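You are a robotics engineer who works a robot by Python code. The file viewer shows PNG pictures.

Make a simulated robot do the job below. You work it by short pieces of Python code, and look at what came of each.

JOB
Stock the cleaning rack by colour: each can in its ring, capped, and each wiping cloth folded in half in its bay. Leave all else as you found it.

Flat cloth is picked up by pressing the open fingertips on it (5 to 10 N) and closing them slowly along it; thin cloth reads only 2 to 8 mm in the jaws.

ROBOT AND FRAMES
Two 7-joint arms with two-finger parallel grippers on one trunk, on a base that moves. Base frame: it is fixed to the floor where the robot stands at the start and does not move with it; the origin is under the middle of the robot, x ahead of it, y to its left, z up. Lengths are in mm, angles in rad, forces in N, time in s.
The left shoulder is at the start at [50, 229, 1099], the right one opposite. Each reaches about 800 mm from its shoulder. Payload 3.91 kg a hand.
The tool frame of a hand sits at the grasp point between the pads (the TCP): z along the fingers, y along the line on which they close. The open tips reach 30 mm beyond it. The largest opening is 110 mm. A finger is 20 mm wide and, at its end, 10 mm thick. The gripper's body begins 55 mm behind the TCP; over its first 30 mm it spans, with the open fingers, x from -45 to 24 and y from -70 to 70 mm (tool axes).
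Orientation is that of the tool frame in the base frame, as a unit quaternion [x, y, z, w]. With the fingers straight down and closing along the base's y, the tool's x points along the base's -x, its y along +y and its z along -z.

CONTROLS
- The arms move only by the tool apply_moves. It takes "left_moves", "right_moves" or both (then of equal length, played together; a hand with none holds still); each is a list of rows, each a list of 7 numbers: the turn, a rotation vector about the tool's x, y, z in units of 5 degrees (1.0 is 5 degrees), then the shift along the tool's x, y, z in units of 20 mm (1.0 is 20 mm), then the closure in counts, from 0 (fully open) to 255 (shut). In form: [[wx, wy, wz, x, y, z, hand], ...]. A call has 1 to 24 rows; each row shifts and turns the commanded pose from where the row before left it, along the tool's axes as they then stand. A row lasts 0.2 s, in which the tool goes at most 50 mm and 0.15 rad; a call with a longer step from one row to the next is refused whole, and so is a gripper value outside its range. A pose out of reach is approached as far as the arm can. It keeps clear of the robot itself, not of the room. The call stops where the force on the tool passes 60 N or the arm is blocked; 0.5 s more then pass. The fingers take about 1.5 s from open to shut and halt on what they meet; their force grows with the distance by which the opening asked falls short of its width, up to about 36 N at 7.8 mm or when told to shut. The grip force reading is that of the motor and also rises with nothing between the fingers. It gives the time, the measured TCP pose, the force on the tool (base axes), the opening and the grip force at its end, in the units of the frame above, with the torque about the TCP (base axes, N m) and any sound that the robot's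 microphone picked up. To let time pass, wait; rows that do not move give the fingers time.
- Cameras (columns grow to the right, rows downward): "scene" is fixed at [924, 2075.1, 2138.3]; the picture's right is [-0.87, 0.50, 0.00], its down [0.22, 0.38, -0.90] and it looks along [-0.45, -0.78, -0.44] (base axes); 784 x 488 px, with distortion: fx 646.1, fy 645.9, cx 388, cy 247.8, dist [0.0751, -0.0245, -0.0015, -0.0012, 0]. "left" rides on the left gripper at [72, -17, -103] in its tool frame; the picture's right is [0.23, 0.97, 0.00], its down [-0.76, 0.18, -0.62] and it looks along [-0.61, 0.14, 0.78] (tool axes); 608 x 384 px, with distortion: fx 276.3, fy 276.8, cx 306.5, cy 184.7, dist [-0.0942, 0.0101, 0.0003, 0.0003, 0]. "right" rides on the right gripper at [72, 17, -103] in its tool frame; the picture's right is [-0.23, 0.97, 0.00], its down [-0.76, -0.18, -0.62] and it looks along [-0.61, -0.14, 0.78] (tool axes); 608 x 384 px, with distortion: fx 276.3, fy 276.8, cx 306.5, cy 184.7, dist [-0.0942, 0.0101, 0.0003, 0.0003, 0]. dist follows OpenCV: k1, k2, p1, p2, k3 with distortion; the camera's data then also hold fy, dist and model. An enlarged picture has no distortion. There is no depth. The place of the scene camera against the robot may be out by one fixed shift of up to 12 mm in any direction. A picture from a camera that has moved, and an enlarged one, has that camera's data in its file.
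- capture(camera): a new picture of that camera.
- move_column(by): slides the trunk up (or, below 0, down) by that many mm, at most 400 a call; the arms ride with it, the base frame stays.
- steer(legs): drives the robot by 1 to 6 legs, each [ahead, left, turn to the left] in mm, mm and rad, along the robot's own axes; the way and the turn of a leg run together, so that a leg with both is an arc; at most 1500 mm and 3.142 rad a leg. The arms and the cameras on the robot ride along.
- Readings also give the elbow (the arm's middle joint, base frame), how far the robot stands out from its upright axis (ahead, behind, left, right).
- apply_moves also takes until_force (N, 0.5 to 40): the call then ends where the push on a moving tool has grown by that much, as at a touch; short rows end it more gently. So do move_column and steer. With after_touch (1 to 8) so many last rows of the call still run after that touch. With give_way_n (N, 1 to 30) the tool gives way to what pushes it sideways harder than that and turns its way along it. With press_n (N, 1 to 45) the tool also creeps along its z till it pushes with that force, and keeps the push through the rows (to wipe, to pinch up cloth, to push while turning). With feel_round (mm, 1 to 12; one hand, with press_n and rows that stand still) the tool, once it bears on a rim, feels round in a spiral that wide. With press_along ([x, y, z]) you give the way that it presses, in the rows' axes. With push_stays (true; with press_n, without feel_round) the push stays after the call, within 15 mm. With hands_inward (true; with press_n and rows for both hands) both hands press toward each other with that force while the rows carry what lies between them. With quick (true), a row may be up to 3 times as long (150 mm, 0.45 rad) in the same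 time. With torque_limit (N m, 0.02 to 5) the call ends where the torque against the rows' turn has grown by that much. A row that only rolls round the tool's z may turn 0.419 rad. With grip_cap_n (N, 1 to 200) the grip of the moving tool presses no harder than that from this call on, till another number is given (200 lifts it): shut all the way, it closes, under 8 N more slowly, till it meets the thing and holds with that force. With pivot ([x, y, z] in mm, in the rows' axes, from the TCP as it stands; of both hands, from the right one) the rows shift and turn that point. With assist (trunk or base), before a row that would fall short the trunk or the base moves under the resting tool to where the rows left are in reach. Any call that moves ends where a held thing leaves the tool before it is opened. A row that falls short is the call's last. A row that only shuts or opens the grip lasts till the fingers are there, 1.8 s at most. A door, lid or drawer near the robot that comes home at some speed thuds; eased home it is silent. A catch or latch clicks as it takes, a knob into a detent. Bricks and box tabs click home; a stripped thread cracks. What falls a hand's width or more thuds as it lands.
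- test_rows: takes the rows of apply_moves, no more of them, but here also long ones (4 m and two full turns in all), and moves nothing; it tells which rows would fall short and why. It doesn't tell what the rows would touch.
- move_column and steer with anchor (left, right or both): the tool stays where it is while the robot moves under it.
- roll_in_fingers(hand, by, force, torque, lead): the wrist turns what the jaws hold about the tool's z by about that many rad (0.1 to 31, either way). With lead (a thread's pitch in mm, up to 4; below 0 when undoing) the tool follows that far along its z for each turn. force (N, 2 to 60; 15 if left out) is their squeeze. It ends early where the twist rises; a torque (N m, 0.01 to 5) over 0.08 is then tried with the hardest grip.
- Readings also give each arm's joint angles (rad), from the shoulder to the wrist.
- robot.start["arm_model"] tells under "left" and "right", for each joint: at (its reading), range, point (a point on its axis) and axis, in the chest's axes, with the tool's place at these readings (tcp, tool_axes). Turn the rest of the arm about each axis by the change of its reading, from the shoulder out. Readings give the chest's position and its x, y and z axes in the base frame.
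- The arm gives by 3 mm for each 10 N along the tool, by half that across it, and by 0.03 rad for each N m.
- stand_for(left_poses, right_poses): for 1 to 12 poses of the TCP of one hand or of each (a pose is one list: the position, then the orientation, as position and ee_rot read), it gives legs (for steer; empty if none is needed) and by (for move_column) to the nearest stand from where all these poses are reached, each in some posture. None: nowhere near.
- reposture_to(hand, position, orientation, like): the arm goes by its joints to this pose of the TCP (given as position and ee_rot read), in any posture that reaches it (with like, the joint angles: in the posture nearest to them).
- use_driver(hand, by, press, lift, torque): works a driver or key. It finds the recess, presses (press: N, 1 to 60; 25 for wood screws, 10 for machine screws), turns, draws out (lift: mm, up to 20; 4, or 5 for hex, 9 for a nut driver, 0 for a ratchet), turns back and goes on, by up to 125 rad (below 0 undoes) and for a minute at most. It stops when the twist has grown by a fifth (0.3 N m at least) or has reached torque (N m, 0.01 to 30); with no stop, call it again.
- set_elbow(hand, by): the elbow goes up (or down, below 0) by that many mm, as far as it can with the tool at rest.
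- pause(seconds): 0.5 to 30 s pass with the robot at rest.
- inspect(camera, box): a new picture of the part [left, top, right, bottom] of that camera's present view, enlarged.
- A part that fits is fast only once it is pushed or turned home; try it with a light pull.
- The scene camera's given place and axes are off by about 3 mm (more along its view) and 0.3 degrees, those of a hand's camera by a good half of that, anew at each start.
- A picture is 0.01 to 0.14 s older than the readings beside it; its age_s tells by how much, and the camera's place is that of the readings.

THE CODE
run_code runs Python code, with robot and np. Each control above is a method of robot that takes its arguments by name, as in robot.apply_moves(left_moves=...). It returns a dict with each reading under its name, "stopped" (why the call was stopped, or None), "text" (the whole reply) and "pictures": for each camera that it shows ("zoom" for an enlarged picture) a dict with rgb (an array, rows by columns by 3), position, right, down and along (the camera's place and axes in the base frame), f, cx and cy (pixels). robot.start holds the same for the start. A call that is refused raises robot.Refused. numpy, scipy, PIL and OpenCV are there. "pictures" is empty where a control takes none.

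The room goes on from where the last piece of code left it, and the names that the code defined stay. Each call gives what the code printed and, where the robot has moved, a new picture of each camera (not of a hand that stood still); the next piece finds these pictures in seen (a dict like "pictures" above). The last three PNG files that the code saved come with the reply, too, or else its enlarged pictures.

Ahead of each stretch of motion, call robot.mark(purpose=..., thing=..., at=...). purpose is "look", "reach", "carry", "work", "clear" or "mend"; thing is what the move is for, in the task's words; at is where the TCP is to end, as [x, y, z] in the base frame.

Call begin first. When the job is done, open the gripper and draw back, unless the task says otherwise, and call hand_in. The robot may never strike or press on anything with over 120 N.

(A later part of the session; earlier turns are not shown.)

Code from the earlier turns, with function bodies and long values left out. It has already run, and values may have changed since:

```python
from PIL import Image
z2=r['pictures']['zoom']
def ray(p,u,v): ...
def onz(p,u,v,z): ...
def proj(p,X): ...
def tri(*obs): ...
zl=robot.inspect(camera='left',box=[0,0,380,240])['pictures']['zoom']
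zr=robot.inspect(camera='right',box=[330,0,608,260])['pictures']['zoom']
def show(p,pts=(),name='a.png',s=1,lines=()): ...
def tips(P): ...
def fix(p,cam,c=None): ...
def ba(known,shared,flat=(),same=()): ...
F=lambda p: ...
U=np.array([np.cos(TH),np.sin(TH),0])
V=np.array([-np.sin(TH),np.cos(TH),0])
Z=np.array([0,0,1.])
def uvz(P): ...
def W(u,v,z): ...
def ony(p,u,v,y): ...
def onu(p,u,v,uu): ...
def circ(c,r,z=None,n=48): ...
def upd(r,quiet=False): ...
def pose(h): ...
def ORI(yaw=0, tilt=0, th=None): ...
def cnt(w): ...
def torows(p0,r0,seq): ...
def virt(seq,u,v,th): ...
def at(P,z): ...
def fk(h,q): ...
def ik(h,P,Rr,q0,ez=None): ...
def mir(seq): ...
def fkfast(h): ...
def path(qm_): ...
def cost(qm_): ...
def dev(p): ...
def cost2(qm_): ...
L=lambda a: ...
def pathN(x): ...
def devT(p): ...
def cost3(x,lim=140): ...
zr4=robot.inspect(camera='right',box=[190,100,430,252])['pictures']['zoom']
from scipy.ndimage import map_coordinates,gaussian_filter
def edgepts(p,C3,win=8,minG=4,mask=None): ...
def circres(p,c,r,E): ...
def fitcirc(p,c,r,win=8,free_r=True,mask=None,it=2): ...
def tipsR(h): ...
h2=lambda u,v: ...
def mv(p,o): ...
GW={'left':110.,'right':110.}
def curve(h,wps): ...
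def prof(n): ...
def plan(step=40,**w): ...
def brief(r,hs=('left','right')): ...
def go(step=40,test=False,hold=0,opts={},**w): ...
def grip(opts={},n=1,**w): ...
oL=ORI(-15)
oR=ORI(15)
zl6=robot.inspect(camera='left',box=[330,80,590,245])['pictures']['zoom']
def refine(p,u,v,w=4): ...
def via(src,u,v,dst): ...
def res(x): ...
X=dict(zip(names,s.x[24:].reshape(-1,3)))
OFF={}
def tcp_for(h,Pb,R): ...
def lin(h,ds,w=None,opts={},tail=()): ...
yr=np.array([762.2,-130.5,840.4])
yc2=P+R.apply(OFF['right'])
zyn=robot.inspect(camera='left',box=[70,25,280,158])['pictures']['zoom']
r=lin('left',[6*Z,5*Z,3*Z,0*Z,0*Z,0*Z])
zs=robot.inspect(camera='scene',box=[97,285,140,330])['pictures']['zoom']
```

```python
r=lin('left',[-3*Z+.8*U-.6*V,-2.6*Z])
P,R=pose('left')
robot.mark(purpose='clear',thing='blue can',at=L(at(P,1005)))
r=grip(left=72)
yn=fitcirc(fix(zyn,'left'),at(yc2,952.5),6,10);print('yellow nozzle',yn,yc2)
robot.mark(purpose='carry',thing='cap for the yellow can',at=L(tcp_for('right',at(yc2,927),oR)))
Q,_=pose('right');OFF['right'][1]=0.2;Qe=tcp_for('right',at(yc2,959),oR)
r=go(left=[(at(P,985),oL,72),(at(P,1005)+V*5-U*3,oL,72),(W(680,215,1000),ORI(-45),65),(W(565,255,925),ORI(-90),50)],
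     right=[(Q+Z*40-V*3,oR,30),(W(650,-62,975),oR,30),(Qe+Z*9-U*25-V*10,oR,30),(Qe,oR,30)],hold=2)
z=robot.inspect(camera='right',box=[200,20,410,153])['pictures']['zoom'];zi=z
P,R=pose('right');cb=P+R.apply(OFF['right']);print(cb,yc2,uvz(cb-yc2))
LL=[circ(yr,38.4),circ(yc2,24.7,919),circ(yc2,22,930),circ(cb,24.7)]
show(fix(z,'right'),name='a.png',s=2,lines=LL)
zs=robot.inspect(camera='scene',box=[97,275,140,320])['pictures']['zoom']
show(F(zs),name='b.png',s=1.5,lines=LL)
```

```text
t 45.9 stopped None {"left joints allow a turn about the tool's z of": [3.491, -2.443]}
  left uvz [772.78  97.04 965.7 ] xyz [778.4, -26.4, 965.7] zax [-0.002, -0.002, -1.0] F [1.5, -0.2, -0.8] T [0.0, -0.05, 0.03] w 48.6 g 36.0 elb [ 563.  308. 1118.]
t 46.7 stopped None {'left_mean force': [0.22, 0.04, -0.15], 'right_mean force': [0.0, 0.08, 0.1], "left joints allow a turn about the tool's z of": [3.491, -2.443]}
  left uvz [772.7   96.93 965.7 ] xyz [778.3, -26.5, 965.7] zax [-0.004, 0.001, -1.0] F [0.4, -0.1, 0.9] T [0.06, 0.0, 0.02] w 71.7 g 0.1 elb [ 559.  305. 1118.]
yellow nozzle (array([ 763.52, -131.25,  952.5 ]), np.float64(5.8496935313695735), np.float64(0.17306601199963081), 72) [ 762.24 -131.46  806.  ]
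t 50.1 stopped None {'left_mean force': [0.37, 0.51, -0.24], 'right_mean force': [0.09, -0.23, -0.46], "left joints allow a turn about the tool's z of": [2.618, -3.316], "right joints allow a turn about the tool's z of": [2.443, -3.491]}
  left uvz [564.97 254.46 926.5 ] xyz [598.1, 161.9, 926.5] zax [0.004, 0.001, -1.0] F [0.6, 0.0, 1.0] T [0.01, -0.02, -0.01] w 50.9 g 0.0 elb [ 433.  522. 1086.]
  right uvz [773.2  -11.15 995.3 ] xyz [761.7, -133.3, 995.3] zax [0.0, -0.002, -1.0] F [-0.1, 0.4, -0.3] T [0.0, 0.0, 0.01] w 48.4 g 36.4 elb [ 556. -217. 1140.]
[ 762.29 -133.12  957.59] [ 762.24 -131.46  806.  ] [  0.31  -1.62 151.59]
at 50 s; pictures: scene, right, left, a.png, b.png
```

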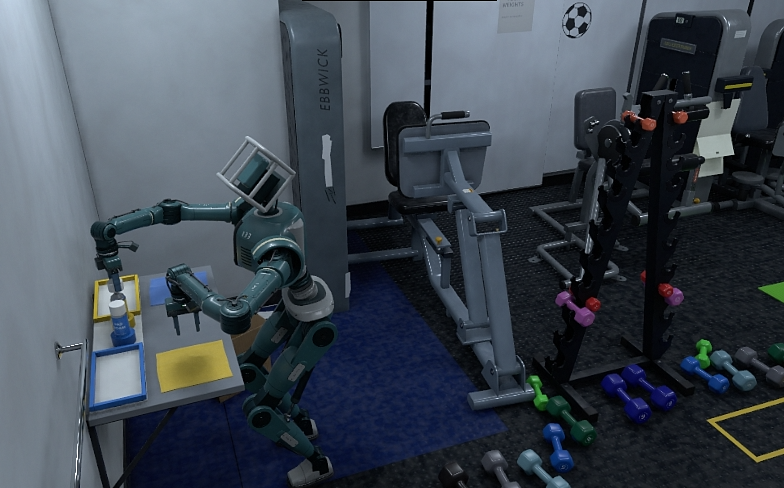

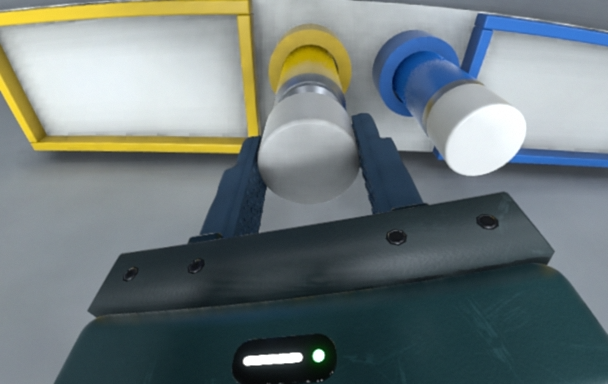

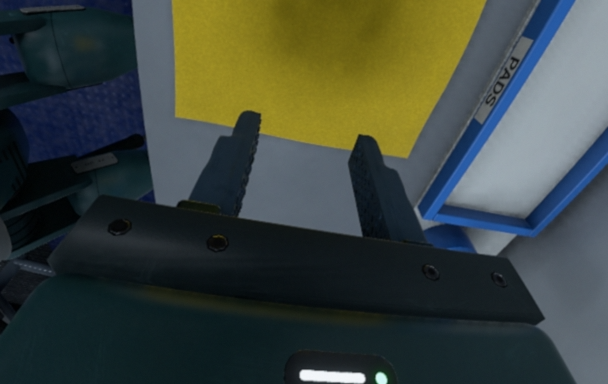

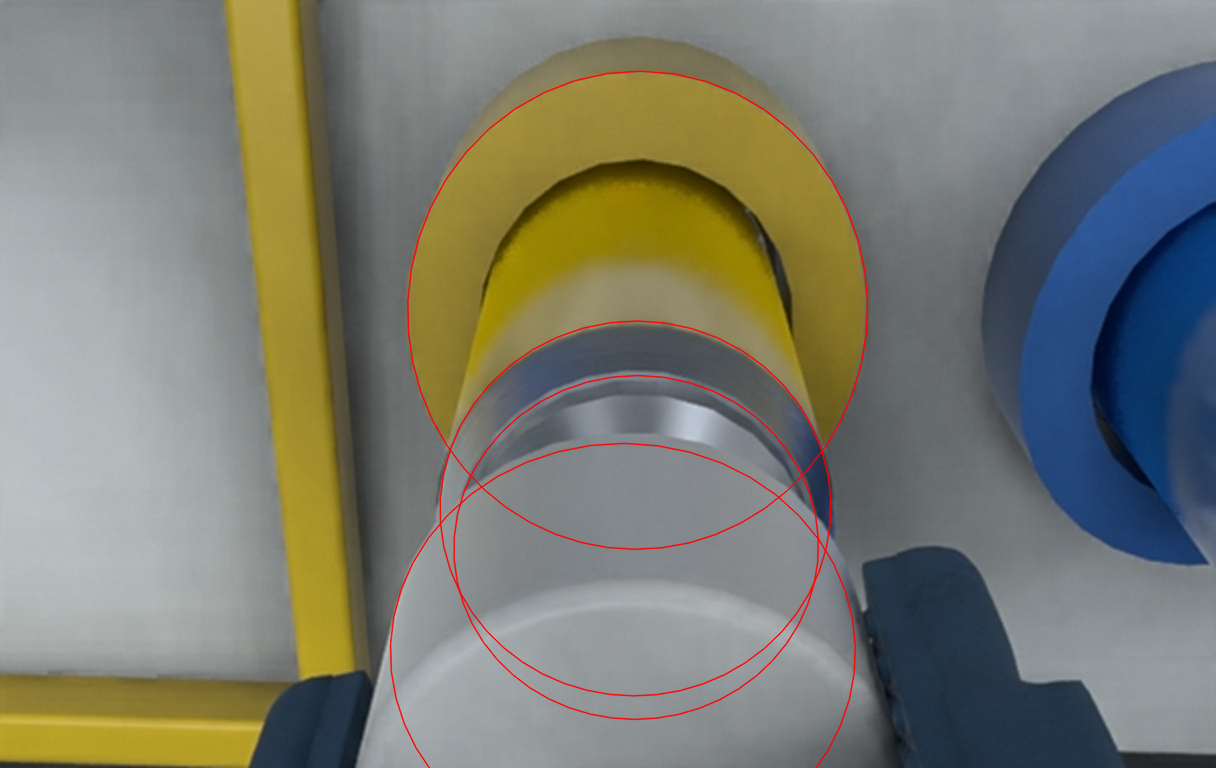

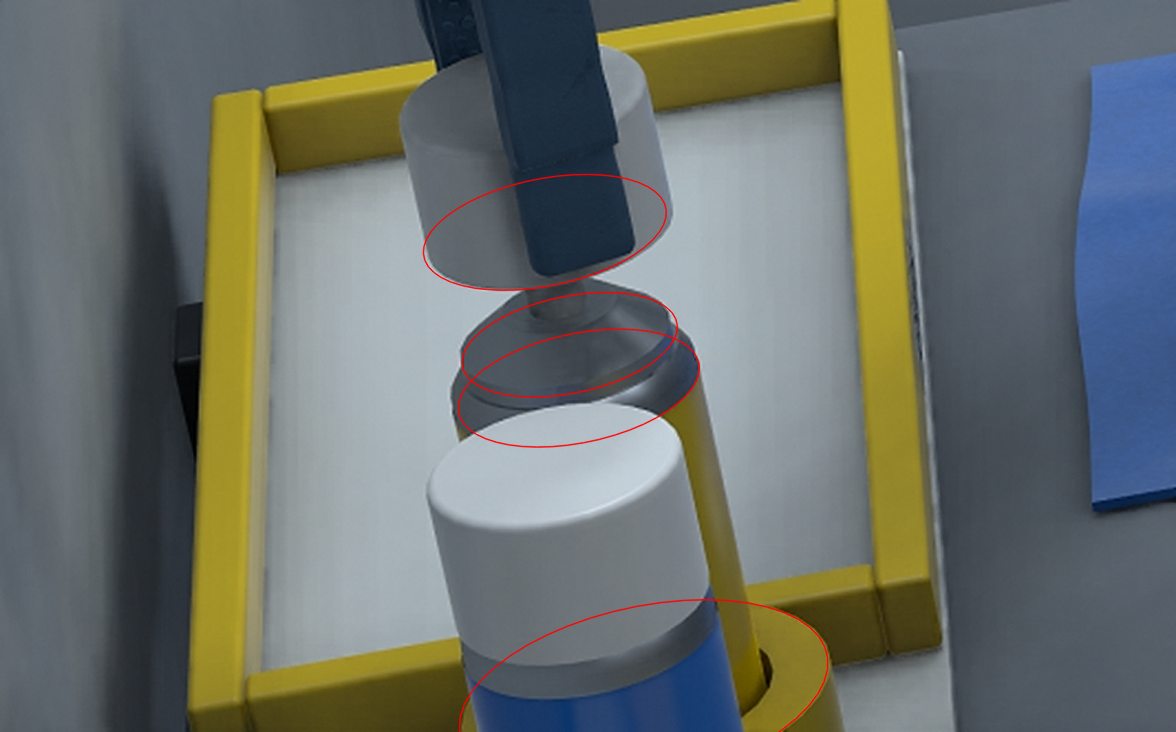

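```python
robot.mark(purpose='work',thing='cap on the yellow can',at=L(tcp_for('right',at(yc2,927),oR)))
r=lin('right',[0.9*U+1.1*V-4*Z]+[-5*Z]*4+[-2*Z]*6,opts=dict(until_force=6))
if r['right_position'][2]<968:
    r=lin('right',[0*Z]*5,opts=dict(press_n=25))
zs=robot.inspect(camera='scene',box=[97,275,140,320])['pictures']['zoom']
```

```text
t 52.9 stopped stopped in row 11 (right hand): the force on the tool changed by as much as was asked; the commanded pose now lies on the row's line, as far along as the tool got {"right joints allow a turn about the tool's z of": [2.443, -3.491], 'stopped in row 11 (right hand)': "the force on the tool changed by as much as was asked; the commanded pose now lies on the row's line, as far along as the tool got"}
  right uvz [774.59 -11.64 967.  ] xyz [763.0, -134.0, 967.0] zax [0.0, -0.002, -1.0] F [-0.4, 0.6, 1.4] T [0.01, -0.02, 0.01] w 48.4 g 36.8 elb [ 554. -215. 1123.]
t 54.0 stopped None {'left_mean force': [0.13, 0.18, 0.11], 'right_mean force': [0.15, -1.17, 16.57], "right joints allow a turn about the tool's z of": [2.443, -3.491], 'heard': 'snap'}
  right uvz [774.39  -9.75 965.8 ] xyz [763.1, -132.1, 965.8] zax [0.004, 0.002, -1.0] F [1.7, -2.1, 25.1] T [0.02, 0.24, 0.03] w 48.4 g 36.1 elb [ 560. -218. 1122.]
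at 54 s; pictures: scene, right, 125_zoom.png
```

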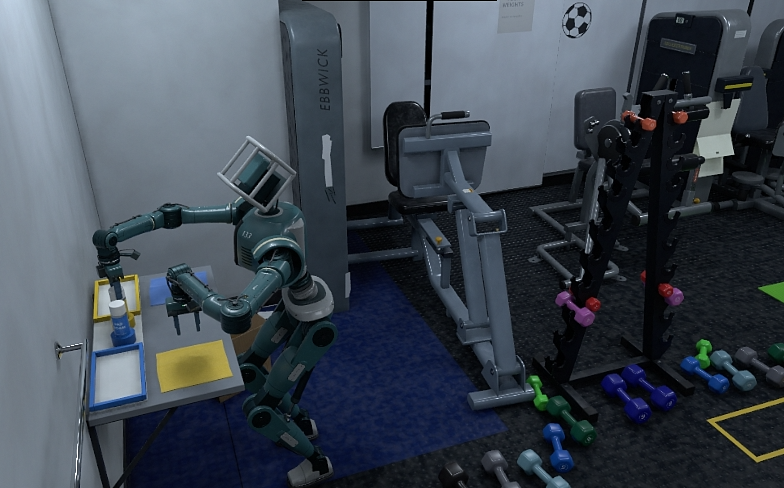

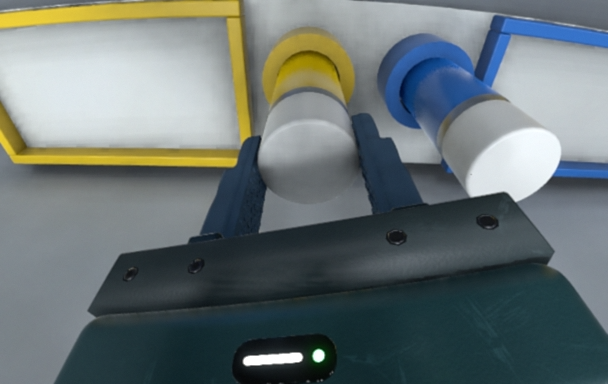

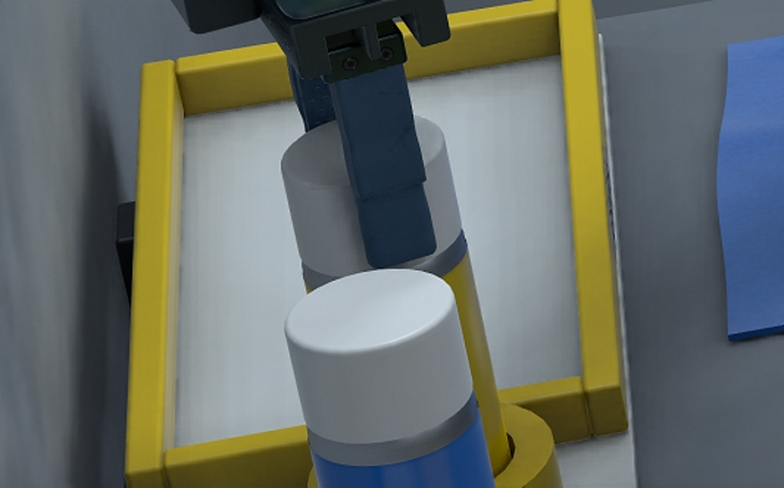

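```python
r=lin('right',[8*Z,8*Z,4*Z,0*Z,0*Z,0*Z])
zs=robot.inspect(camera='scene',box=[97,275,140,320])['pictures']['zoom']
zy=robot.inspect(camera='left',box=[160,0,490,208])['pictures']['zoom']
```

```text
t 55.3 stopped None {'left_mean force': [-0.03, -0.09, -0.17], 'right_mean force': [0.2, 0.18, -2.45], "right joints allow a turn about the tool's z of": [2.443, -3.491]}
  right uvz [774.5   -9.83 971.4 ] xyz [763.2, -132.2, 971.4] zax [-0.002, -0.002, -1.0] F [-0.9, 0.0, -2.6] T [0.02, 0.06, -0.01] w 48.4 g 35.7 elb [ 556. -217. 1124.]
at 55 s; pictures: scene, right, 128_zoom.png, 129_zoom.png
```

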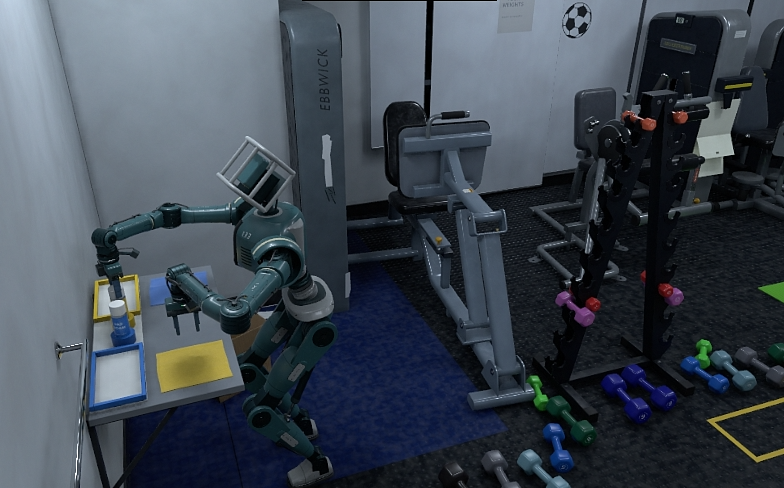

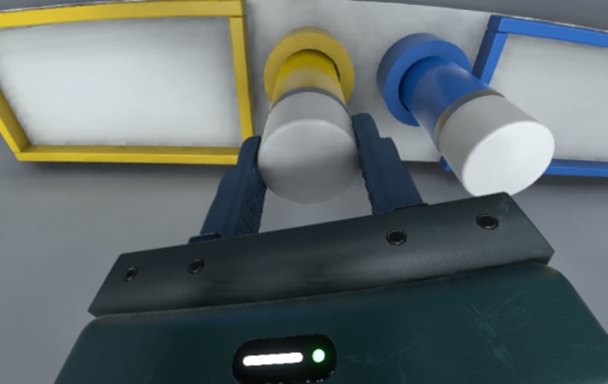

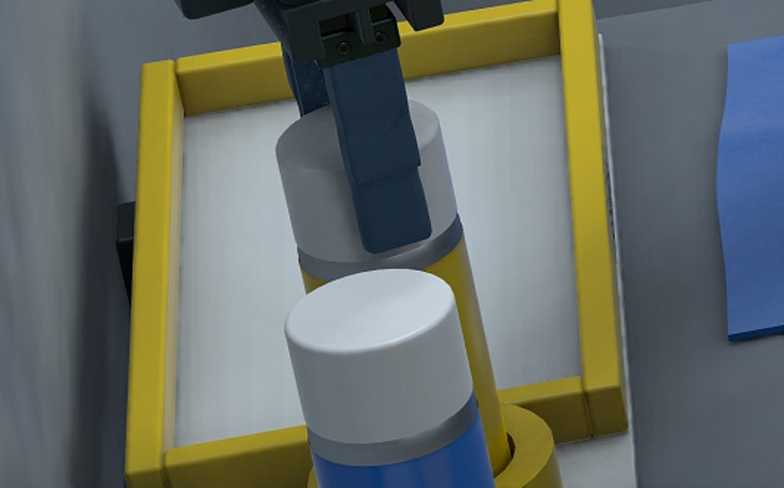

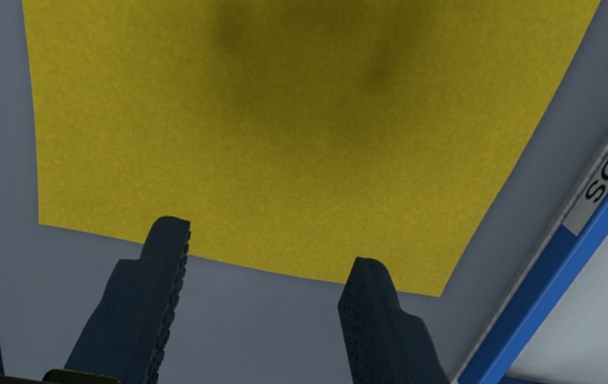

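```python
r=lin('right',[-3*Z,-2.8*Z])
P,R=pose('right')
robot.mark(purpose='clear',thing='yellow can',at=L(at(P,1005)))
r=grip(right=72)
def edgeprof(p,A,B,z=802.7,n=110):
    A=at(A,z);B=at(B,z);t=(B-A)/np.linalg.norm(B-A);nn=np.cross(Z,t);im=p['rgb'].astype(float);g=gaussian_filter(np.abs(im[...,0]-im[...,2]),.7);out=[]
    o=np.arange(-9,9,.1)
    for s_ in np.linspace(2,np.linalg.norm(B-A)-2,n):
        uv=proj(p,A+s_*t+o[:,None]*nn)
        if uv.min()<1 or uv[:,0].max()>g.shape[1]-2 or uv[:,1].max()>g.shape[0]-2: continue
        v=map_coordinates(g,[uv[:,1],uv[:,0]],order=3);d=np.abs(np.gradient(v));d=np.maximum(d-.4*d.max(),0);out.append((s_,(d*o).sum()/d.sum()))
    return np.array(out)
from PIL import ImageDraw
im=Image.new('RGB',(1150,900),'white');dr=ImageDraw.Draw(im)
for i,(p,a,b) in enumerate([(fix(zy,'left'),'Ynl','Yfl'),(fix(zl6,'left'),'Yfl','Yfh'),(fix(zl,'left'),'Ynl','Ynh'),(fix(zr4,'right'),'Bfl','Bfh'),(fix(zr,'right'),'Bnl','Bnh'),(fix(zr,'right'),'Bnl','Bfl')]):
    E=edgeprof(p,X[a],X[b]);dr.text((5,75+150*i-60),a+b,fill='black');dr.line([(20,75+150*i),(1120,75+150*i)],fill='gray');print(a,b,np.linalg.norm(X[a]-X[b]),np.median(E[:,1]))
    for s_,o in E: x,y=20+5*s_,75+150*i-o*18;dr.ellipse([x-2,y-2,x+2,y+2],fill='red')
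im.save('a.png')
```

```text
t 56.0 stopped None {"right joints allow a turn about the tool's z of": [2.443, -3.491]}
  right uvz [775.57 -10.77 965.1 ] xyz [764.1, -133.3, 965.1] zax [0.0, -0.004, -1.0] F [0.4, 0.0, -1.6] T [0.02, -0.01, -0.01] w 48.4 g 35.6 elb [ 562. -214. 1121.]
t 56.8 stopped None {'left_mean force': [0.06, -0.11, 0.03], 'right_mean force': [0.04, 0.14, -0.88], "right joints allow a turn about the tool's z of": [2.443, -3.491]}
  right uvz [775.14 -10.64 965.4 ] xyz [763.7, -133.1, 965.4] zax [0.0, -0.002, -1.0] F [1.0, 0.2, 0.1] T [-0.01, 0.0, 0.0] w 71.7 g 0.1 elb [ 562. -214. 1121.]
Ynl Yfl 219.1582594702024 -2.0201329199376286
Yfl Yfh 218.33039583644435 -1.4996478747142148
Ynl Ynh 219.3017098232188 -2.56382898615807
Bfl Bfh 219.4586144994361 -4.947485336511538
Bnl Bnh 218.37184238094423 -1.2662784576601038
Bnl Bfl 218.17463582330188 -2.76292829121632
at 57 s; pictures: scene, right, a.png
```

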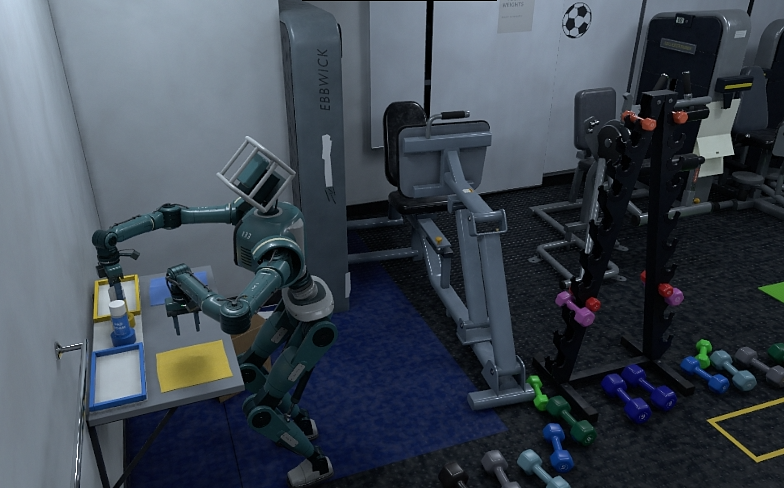

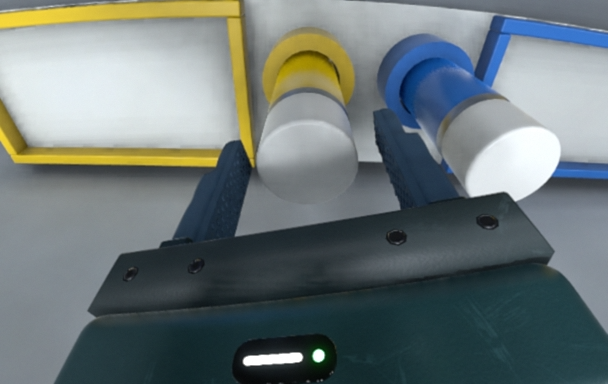

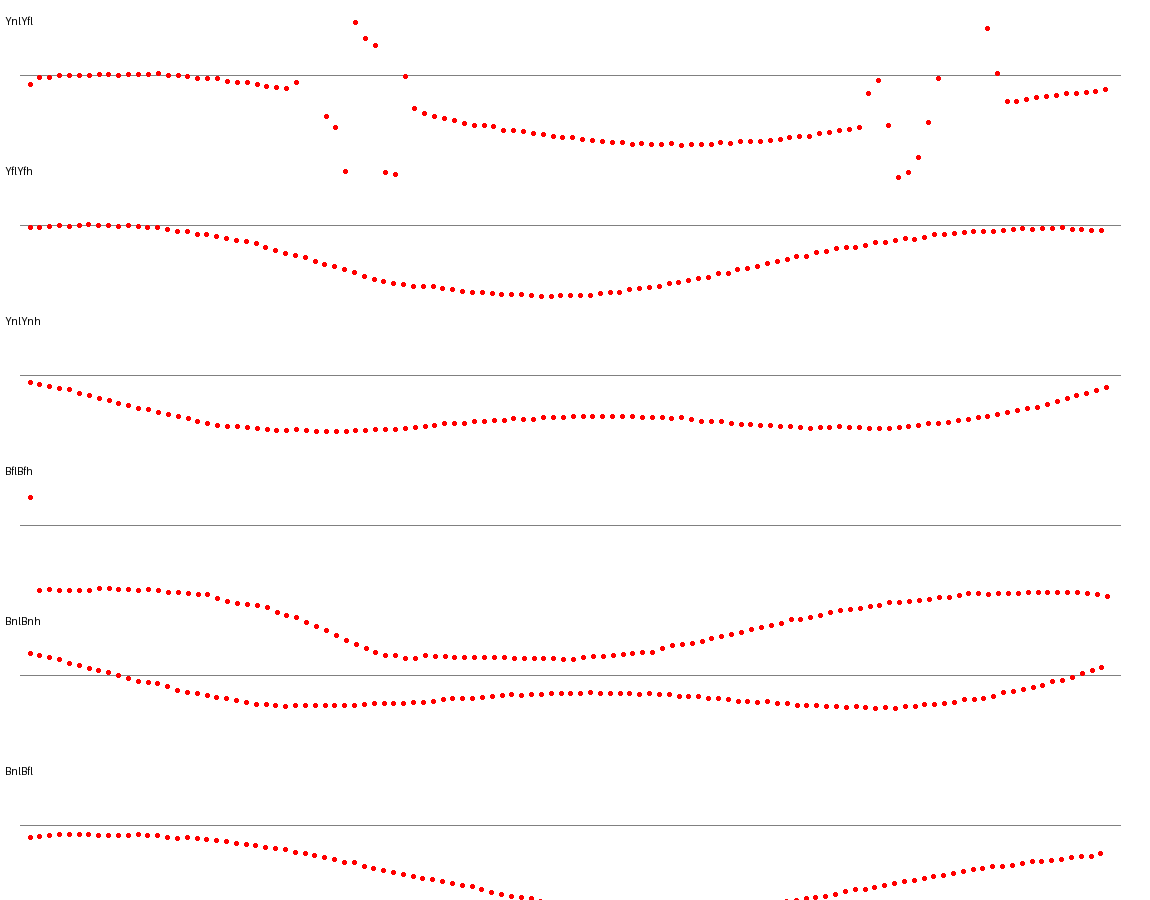

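```python
P,R=pose('right')
for vc in(190,160,130):
  for d in(60,65):
    print(vc,d,end=' ')
    a=[(W(565,vc+d,925),ORI(-90),54)]*3+[(W(565,vc+d,900),ORI(-89),54),(W(565,vc+d,830),ORI(-89),54),(W(565,vc+d,990),ORI(-89),0),(W(600,0+d,990),ORI(-90,10),0),(W(820,d,975),ORI(-90,30),0),(W(745,d,848),ORI(-90,40),0)]
    b=[(at(P,1005),oR,72),(W(680,20,1000),ORI(45),65),(W(565,vc-d,925),ORI(90),54),(W(565,vc-d,900),ORI(91),54),(W(565,vc-d,830),ORI(91),54),(W(565,vc-d,990),ORI(91),0),(W(600,0-d,990),ORI(90,10),0),(W(820,-d,975),ORI(90,30),0),(W(745,-d,848),ORI(90,40),0)]
    print(robot.test_rows(left_moves=torows(*pose('left'),a),right_moves=torows(*pose('right'),b))['text'])
```

```text
190 60 every row is in reach
190 65 every row is in reach
160 60 every row is in reach
160 65 every row is in reach
130 60 every row is in reach
130 65 every row is in reach
at 57 s; pictures: scene
```

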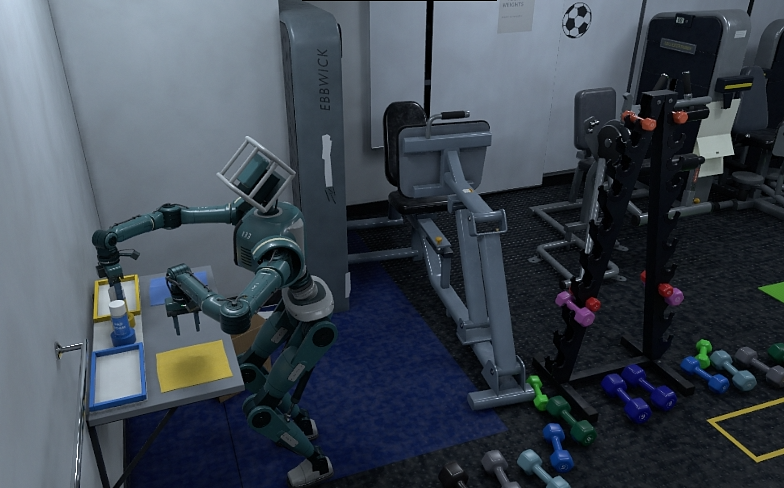

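```python
robot.mark(purpose='reach',thing='yellow wiping cloth',at=L(W(567,251,833)))
r=go(right=[(at(P,985),oR,72),(at(P,1005)-U*4,oR,72),(W(675,15,1000),ORI(50),65),(W(585,100,945),ORI(84),56),(W(567,127,925),ORI(91),54)])
r=upd(robot.steer(legs=[[0,123,0]]),True);brief(r)
oL2=ORI(-88.6);oR2=ORI(91.4)
r=go(step=30,left=[(W(564,377,865),oL2,54)],right=[(W(567,251,865),oR2,54)],hold=1)
for h,nm in(('left','a.png'),('right','b.png')):
    p=robot.capture(camera=h)['pictures'][h];globals()['py_'+h]=p
    show(fix(p,h),[X[n] for n in('Ynl','Ynh','Yfh','Yfl')],nm,1.5)
```

```text
t 60.0 stopped None {"right joints allow a turn about the tool's z of": [2.967, -2.967]}
  right uvz [563.7  127.05 926.4 ] xyz [576.7, 36.3, 926.4] zax [-0.001, 0.002, -1.0] F [0.4, 0.0, 1.1] T [-0.01, 0.0, -0.02] w 53.4 g 0.0 elb [ 561. -170. 1092.]
t 61.6 stopped None {}
  left uvz [565.1  376.92 926.  ] xyz [617.6, 282.8, 926.0] zax [0.004, 0.001, -1.0] F [0.7, 0.3, 0.0] T [-0.02, -0.05, 0.04] w 50.9 g 0.1 elb [ 432.  647. 1084.]
  right uvz [564.62 251.57 926.3 ] xyz [597.3, 159.1, 926.3] zax [-0.002, -0.001, -1.0] F [-0.4, 0.5, -0.3] T [0.01, 0.02, 0.0] w 53.4 g 0.2 elb [ 561.  -50. 1096.]
t 62.7 stopped None {"left joints allow a turn about the tool's z of": [2.618, -3.316], "right joints allow a turn about the tool's z of": [3.142, -2.967]}
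  left uvz [563.69 376.9  863.8 ] xyz [616.2, 283.0, 863.8] zax [0.002, 0.004, -1.0] F [-0.2, -0.2, -0.3] T [0.02, 0.02, -0.01] w 53.5 g 0.1 elb [ 432.  648. 1059.]
  right uvz [566.97 248.3  866.2 ] xyz [599.1, 155.5, 866.2] zax [-0.002, -0.001, -1.0] F [0.3, 0.7, -1.1] T [0.01, 0.01, 0.0] w 53.4 g 0.1 elb [ 560.  -55. 1057.]
at 63 s; pictures: scene, right, left, a.png, b.png
```

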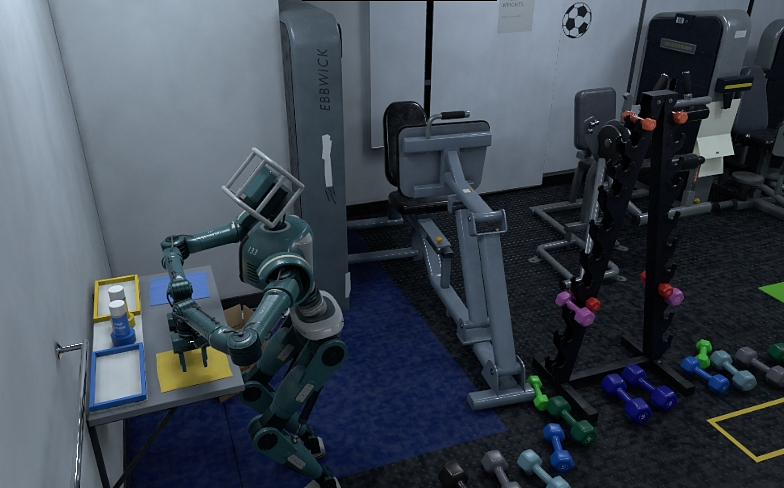

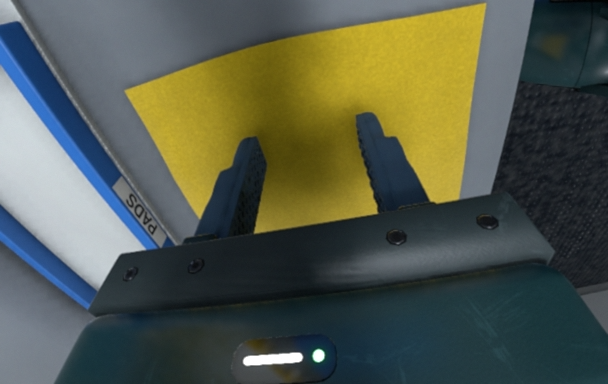

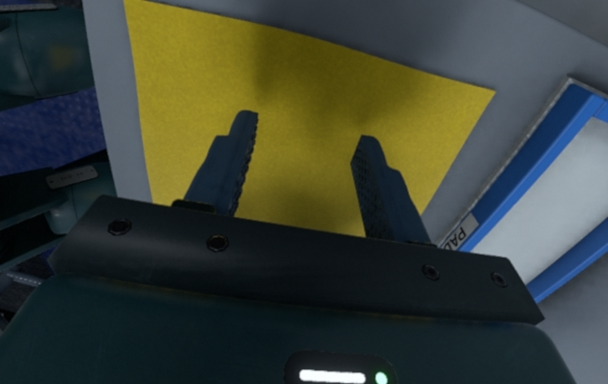

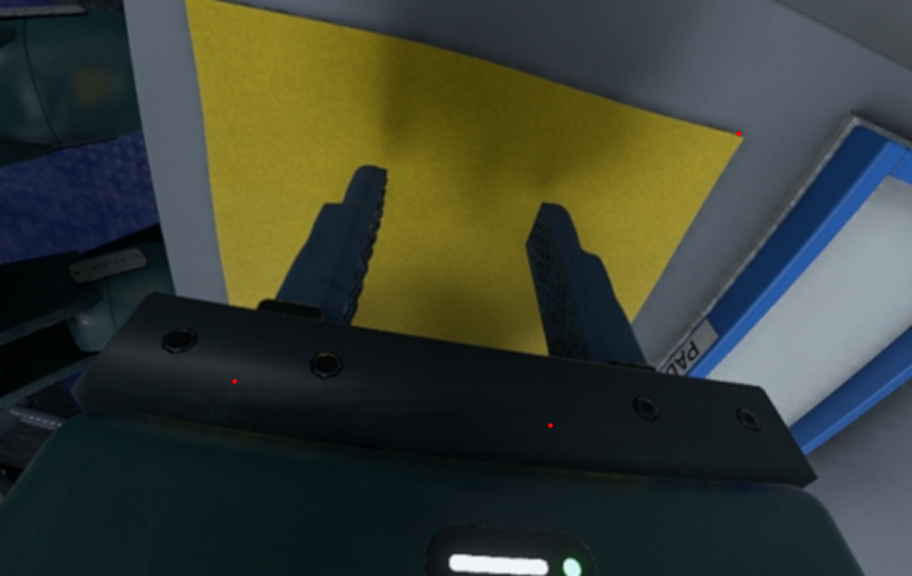

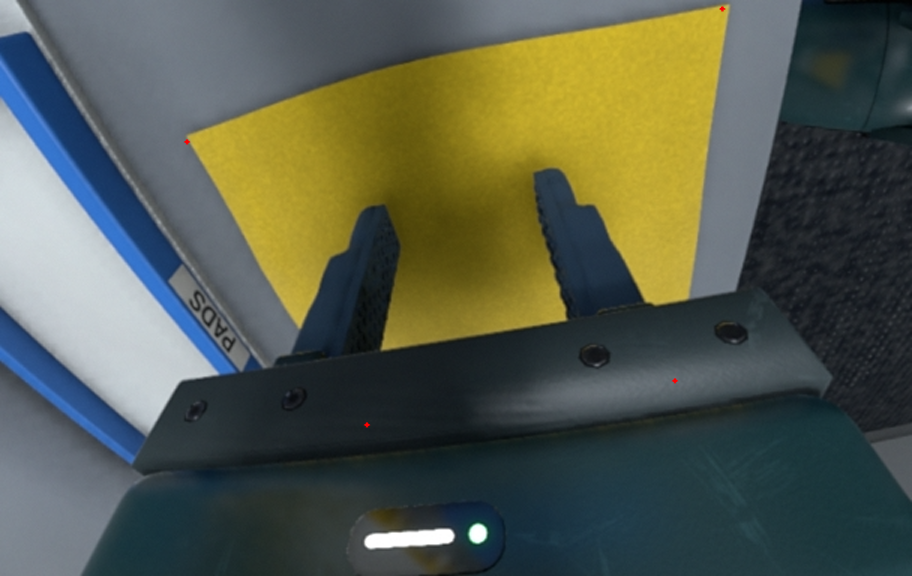

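```python
r=go(step=20,left=[(W(564.5,376,835),oL2,54)],right=[(W(566.5,249,835),oR2,54)])
robot.mark(purpose='work',thing='yellow wiping cloth',at=L(W(564.5,376,832)))
def pinch(hs,w0=54,f=7,pre=5):
    ws=[w0]*pre+list(np.linspace(w0,0,int(w0/4.4)+1)[1:])+[0,0]
    r=upd(robot.apply_moves(**{h+'_moves':[[0,0,0,0,0,0,cnt(w)] for w in ws] for h in hs},press_n=f),True)
    for h in hs: GW[h]=0
    brief(r,hs);return r
r=pinch(['left','right'])
zs=robot.inspect(camera='scene',box=[140,320,250,400])['pictures']['zoom']
```

```text
t 63.5 stopped None {"left joints allow a turn about the tool's z of": [2.618, -3.316], "right joints allow a turn about the tool's z of": [3.142, -2.967]}
  left uvz [564.53 377.33 834.6 ] xyz [617.1, 283.3, 834.6] zax [0.001, -0.004, -1.0] F [-0.3, -0.5, 0.8] T [0.03, 0.0, -0.01] w 53.5 g 0.0 elb [ 430.  646. 1049.]
  right uvz [564.46 250.02 834.9 ] xyz [596.9, 157.6, 834.9] zax [-0.002, -0.001, -1.0] F [0.1, -0.8, 0.6] T [0.0, 0.03, 0.0] w 53.4 g 0.1 elb [ 556.  -48. 1046.]
t 74.5 stopped None {'left_mean force': [0.09, -0.62, 6.61], 'right_mean force': [-0.8, -0.22, 6.85], "left joints allow a turn about the tool's z of": [2.618, -3.316], "right joints allow a turn about the tool's z of": [3.142, -2.967]}
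  left uvz [564.55 375.31 831.1 ] xyz [616.8, 281.3, 831.1] zax [0.002, -0.009, -1.0] F [1.1, -1.3, 6.8] T [-0.02, -0.01, -0.03] w 7.3 g 16.5 elb [ 431.  643. 1044.]
  right uvz [563.19 249.72 832.3 ] xyz [595.6, 157.5, 832.3] zax [0.005, 0.004, -1.0] F [-1.1, -0.8, 5.4] T [0.03, 0.06, 0.01] w 7.4 g 15.1 elb [ 555.  -51. 1044.]
at 75 s; pictures: scene, right, left, 152_zoom.png
```

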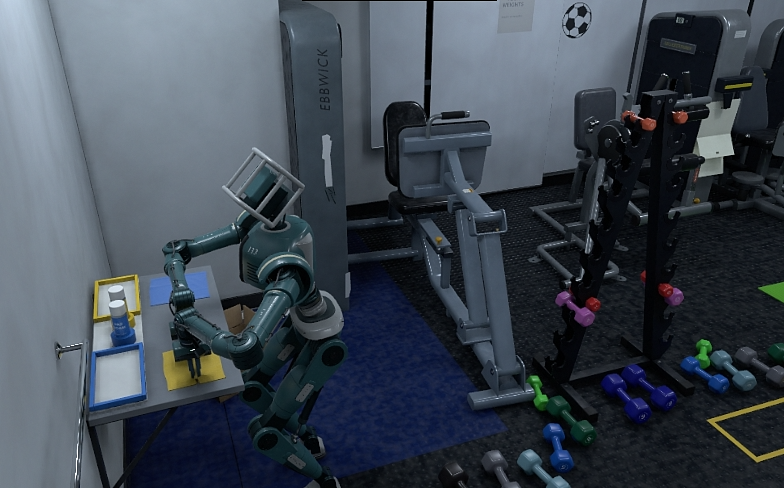

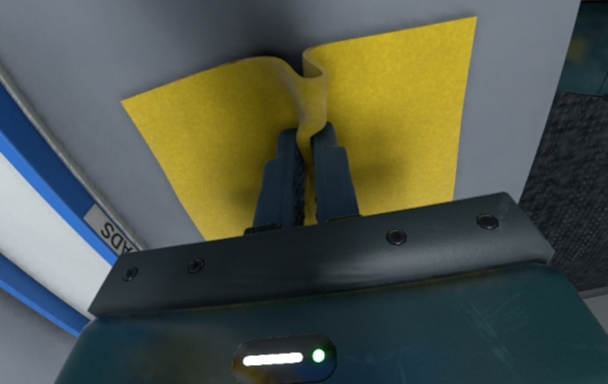

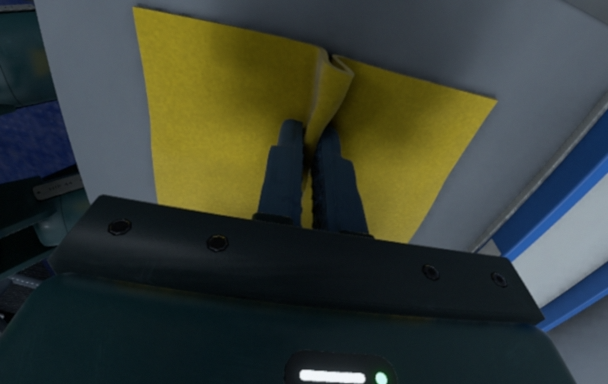

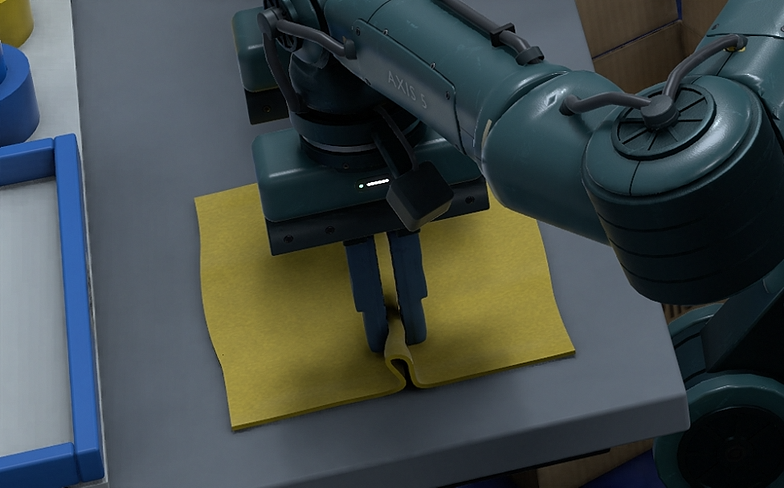

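```python
robot.mark(purpose='work',thing='yellow wiping cloth (fold)',at=L(W(570,360,962)))
Pl,_=pose('left');Pr,_=pose('right')
r=go(step=25,left=[(Pl+Z*50,oL2,0),(Pl+Z*100,oL2,0),(Pl+Z*135+U*6-V*15,ORI(-90),0)],right=[(Pr+Z*50,oR2,0),(Pr+Z*100,oR2,0),(Pr+Z*134+U*7-V*15,ORI(90),0)],hold=2)
zs=robot.inspect(camera='scene',box=[140,305,250,385])['pictures']['zoom']
```

```text
t 76.6 stopped None {'left_mean force': [0.0, -0.54, -0.47], 'right_mean force': [0.32, 0.47, 0.28], "left joints allow a turn about the tool's z of": [2.618, -3.316], "right joints allow a turn about the tool's z of": [2.967, -2.967]}
  left uvz [569.01 358.81 962.4 ] xyz [618.6, 264.3, 962.4] zax [-0.005, 0.006, -1.0] F [0.0, -1.4, 0.0] T [0.03, 0.02, -0.01] w 7.4 g 15.1 elb [ 453.  631. 1098.]
  right uvz [572.96 234.88 963.5 ] xyz [602.9, 141.3, 963.5] zax [-0.003, -0.003, -1.0] F [0.6, 0.7, -0.3] T [-0.03, 0.01, -0.01] w 7.1 g 14.5 elb [ 564.  -64. 1111.]
at 77 s; pictures: scene, right, left, 156_zoom.png
```

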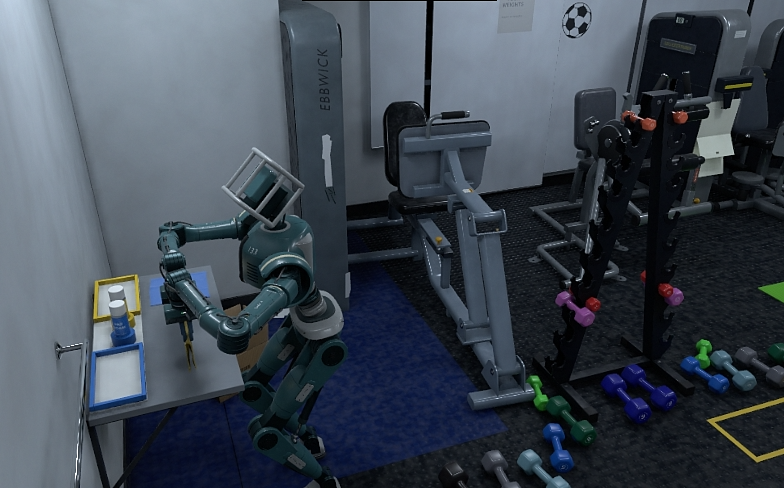

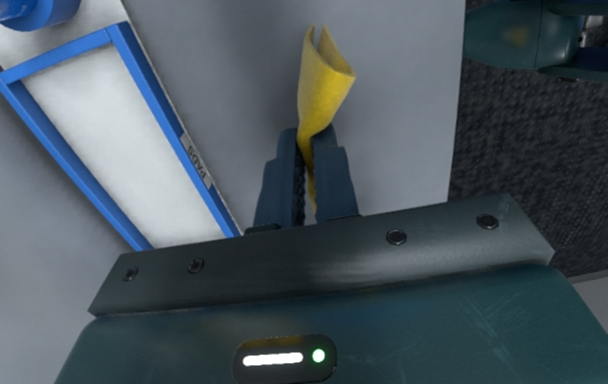

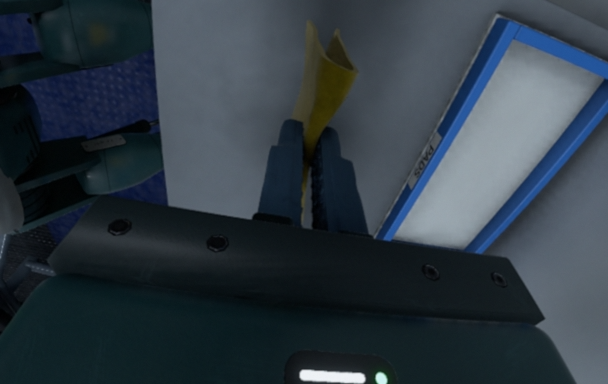

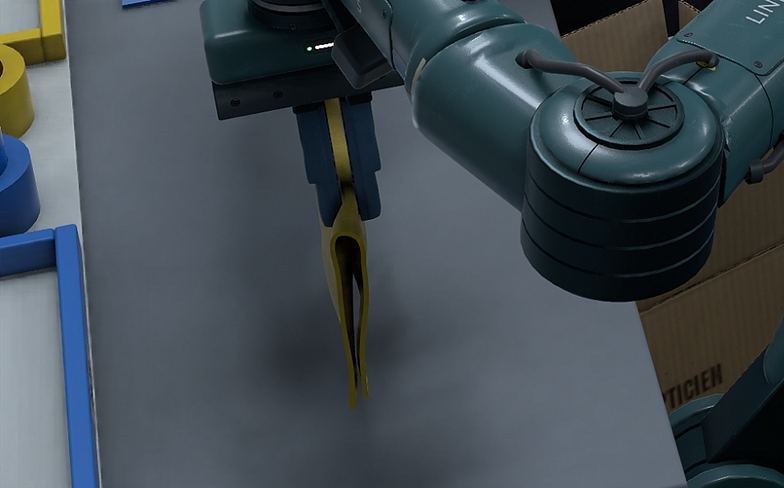

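```python
pl_=fix(seen['left'],'left')
for a,b in(((353,408),(335,29)),((367,398),(308,20))):
    x,e=tri((F(zs),*a),(pl_,*b));print(uvz(x),e,uvz(x-pose('left')[0]))
x,e=tri((F(zs),346,236),(pl_,343,66));print('fold',uvz(x-pose('left')[0]),e)
print('yellow bay',[uvz(onz(F(z2),*uv,823.8)) for uv in[(402,51),(417,248),(170,290),(179,85)]])
robot.mark(purpose='carry',thing='yellow wiping cloth',at=L(W(825,-149,930)))
r=upd(robot.steer(legs=[[0,-346,0]]),True);brief(r);print(uvz(r['chest position']),r['chest axes'])
```

```text
[581.52 403.12 840.96] [1.4142151674576782, 1.4142151674576864] [  12.51   44.31 -121.44]
[567.32 404.99 846.62] [7.929361917795755, 7.929361917795791] [  -1.7    46.18 -115.78]
fold [  4.35  45.2  -13.55] [0.7942204067537904, 0.7942204067537566]
yellow bay [array([ 714.09, -357.67,  823.8 ]), array([713.85, -62.19, 823.8 ]), array([871.38, -64.41, 823.8 ]), array([ 870.84, -360.32,  823.8 ])]
t 80.6 stopped None {}
  left uvz [568.04  15.84 962.8 ] xyz [563.4, -74.2, 962.8] zax [-0.002, 0.006, -1.0] F [0.3, -0.5, -0.3] T [0.01, 0.02, 0.0] w 7.4 g 15.2 elb [ 452.  287. 1096.]
  right uvz [ 572.87 -109.78  963.6 ] xyz [548.3, -199.0, 963.6] zax [-0.002, -0.001, -1.0] F [-1.0, -0.1, -0.7] T [-0.01, 0.02, 0.02] w 7.1 g 14.6 elb [ 563. -408. 1111.]
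[ 200.97 -181.09 1095.7 ] [[0.9875, -0.1573, 0.0], [0.1573, 0.9875, 0.0007], [-0.0001, -0.0007, 1.0]]
at 81 s; pictures: scene, right, left
```

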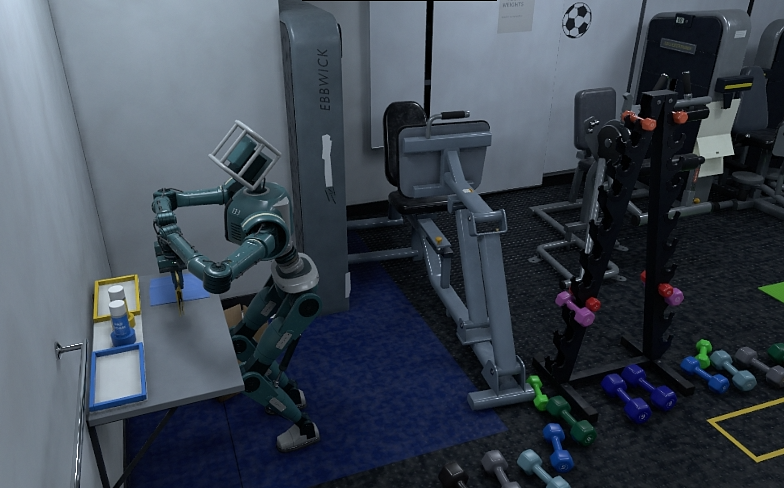

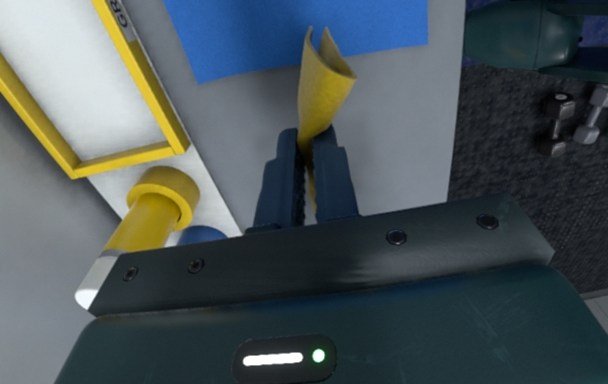

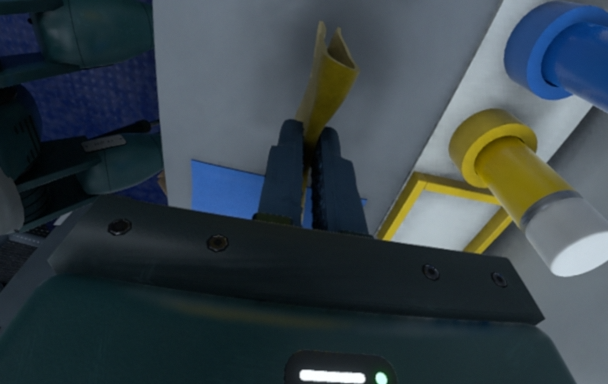

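```python
def two(pts,d):
    # pts: fingertip u, centre v, fingertip z, tilt, opening
    out={'left':[],'right':[]}
    for u,v,z,t,w in pts:
        for h,s_ in(('left',1),('right',-1)):
            R=ORI(-90*s_,t);out[h].append((W(u,v+s_*d,z)-R.apply([0,0,30]),R,w))
    return out
def tipsuv():
    for h in('left','right'): P,R=pose(h);print(h,'tip',uvz(P+R.apply([0,0,30])))
vb=-211
r=go(step=30,hold=2,**two([(620,-150,936,8,0),(715,vb+6,938,25,0),(790,vb,930,36,0),(830,vb,908,38,0)],62.8));tipsuv()
zs=robot.inspect(camera='scene',box=[85,255,165,325])['pictures']['zoom']
```

```text
t 84.4 stopped None {'left_mean force': [0.0, -0.9, -0.56], 'right_mean force': [0.71, 0.6, -0.38], "left joints allow a turn about the tool's z of": [2.793, -4.189], "right joints allow a turn about the tool's z of": [4.363, -2.793]}
  left uvz [ 812.03 -148.64  931.5 ] xyz [778.3, -275.2, 931.5] zax [0.606, -0.099, -0.789] F [-0.3, -1.0, -0.1] T [-0.03, 0.07, 0.01] w 3.6 g 36.3 elb [ 554.  113. 1086.]
  right uvz [ 811.39 -272.4   930.8 ] xyz [758.1, -397.3, 930.8] zax [0.61, -0.098, -0.786] F [0.3, 0.4, 0.0] T [0.01, 0.01, 0.0] w 7.0 g 13.9 elb [ 537. -531. 1086.]
left tip [ 830.46 -148.7   907.83]
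right tip [ 829.93 -272.4   907.21]
at 85 s; pictures: scene, right, left, 162_zoom.png
```

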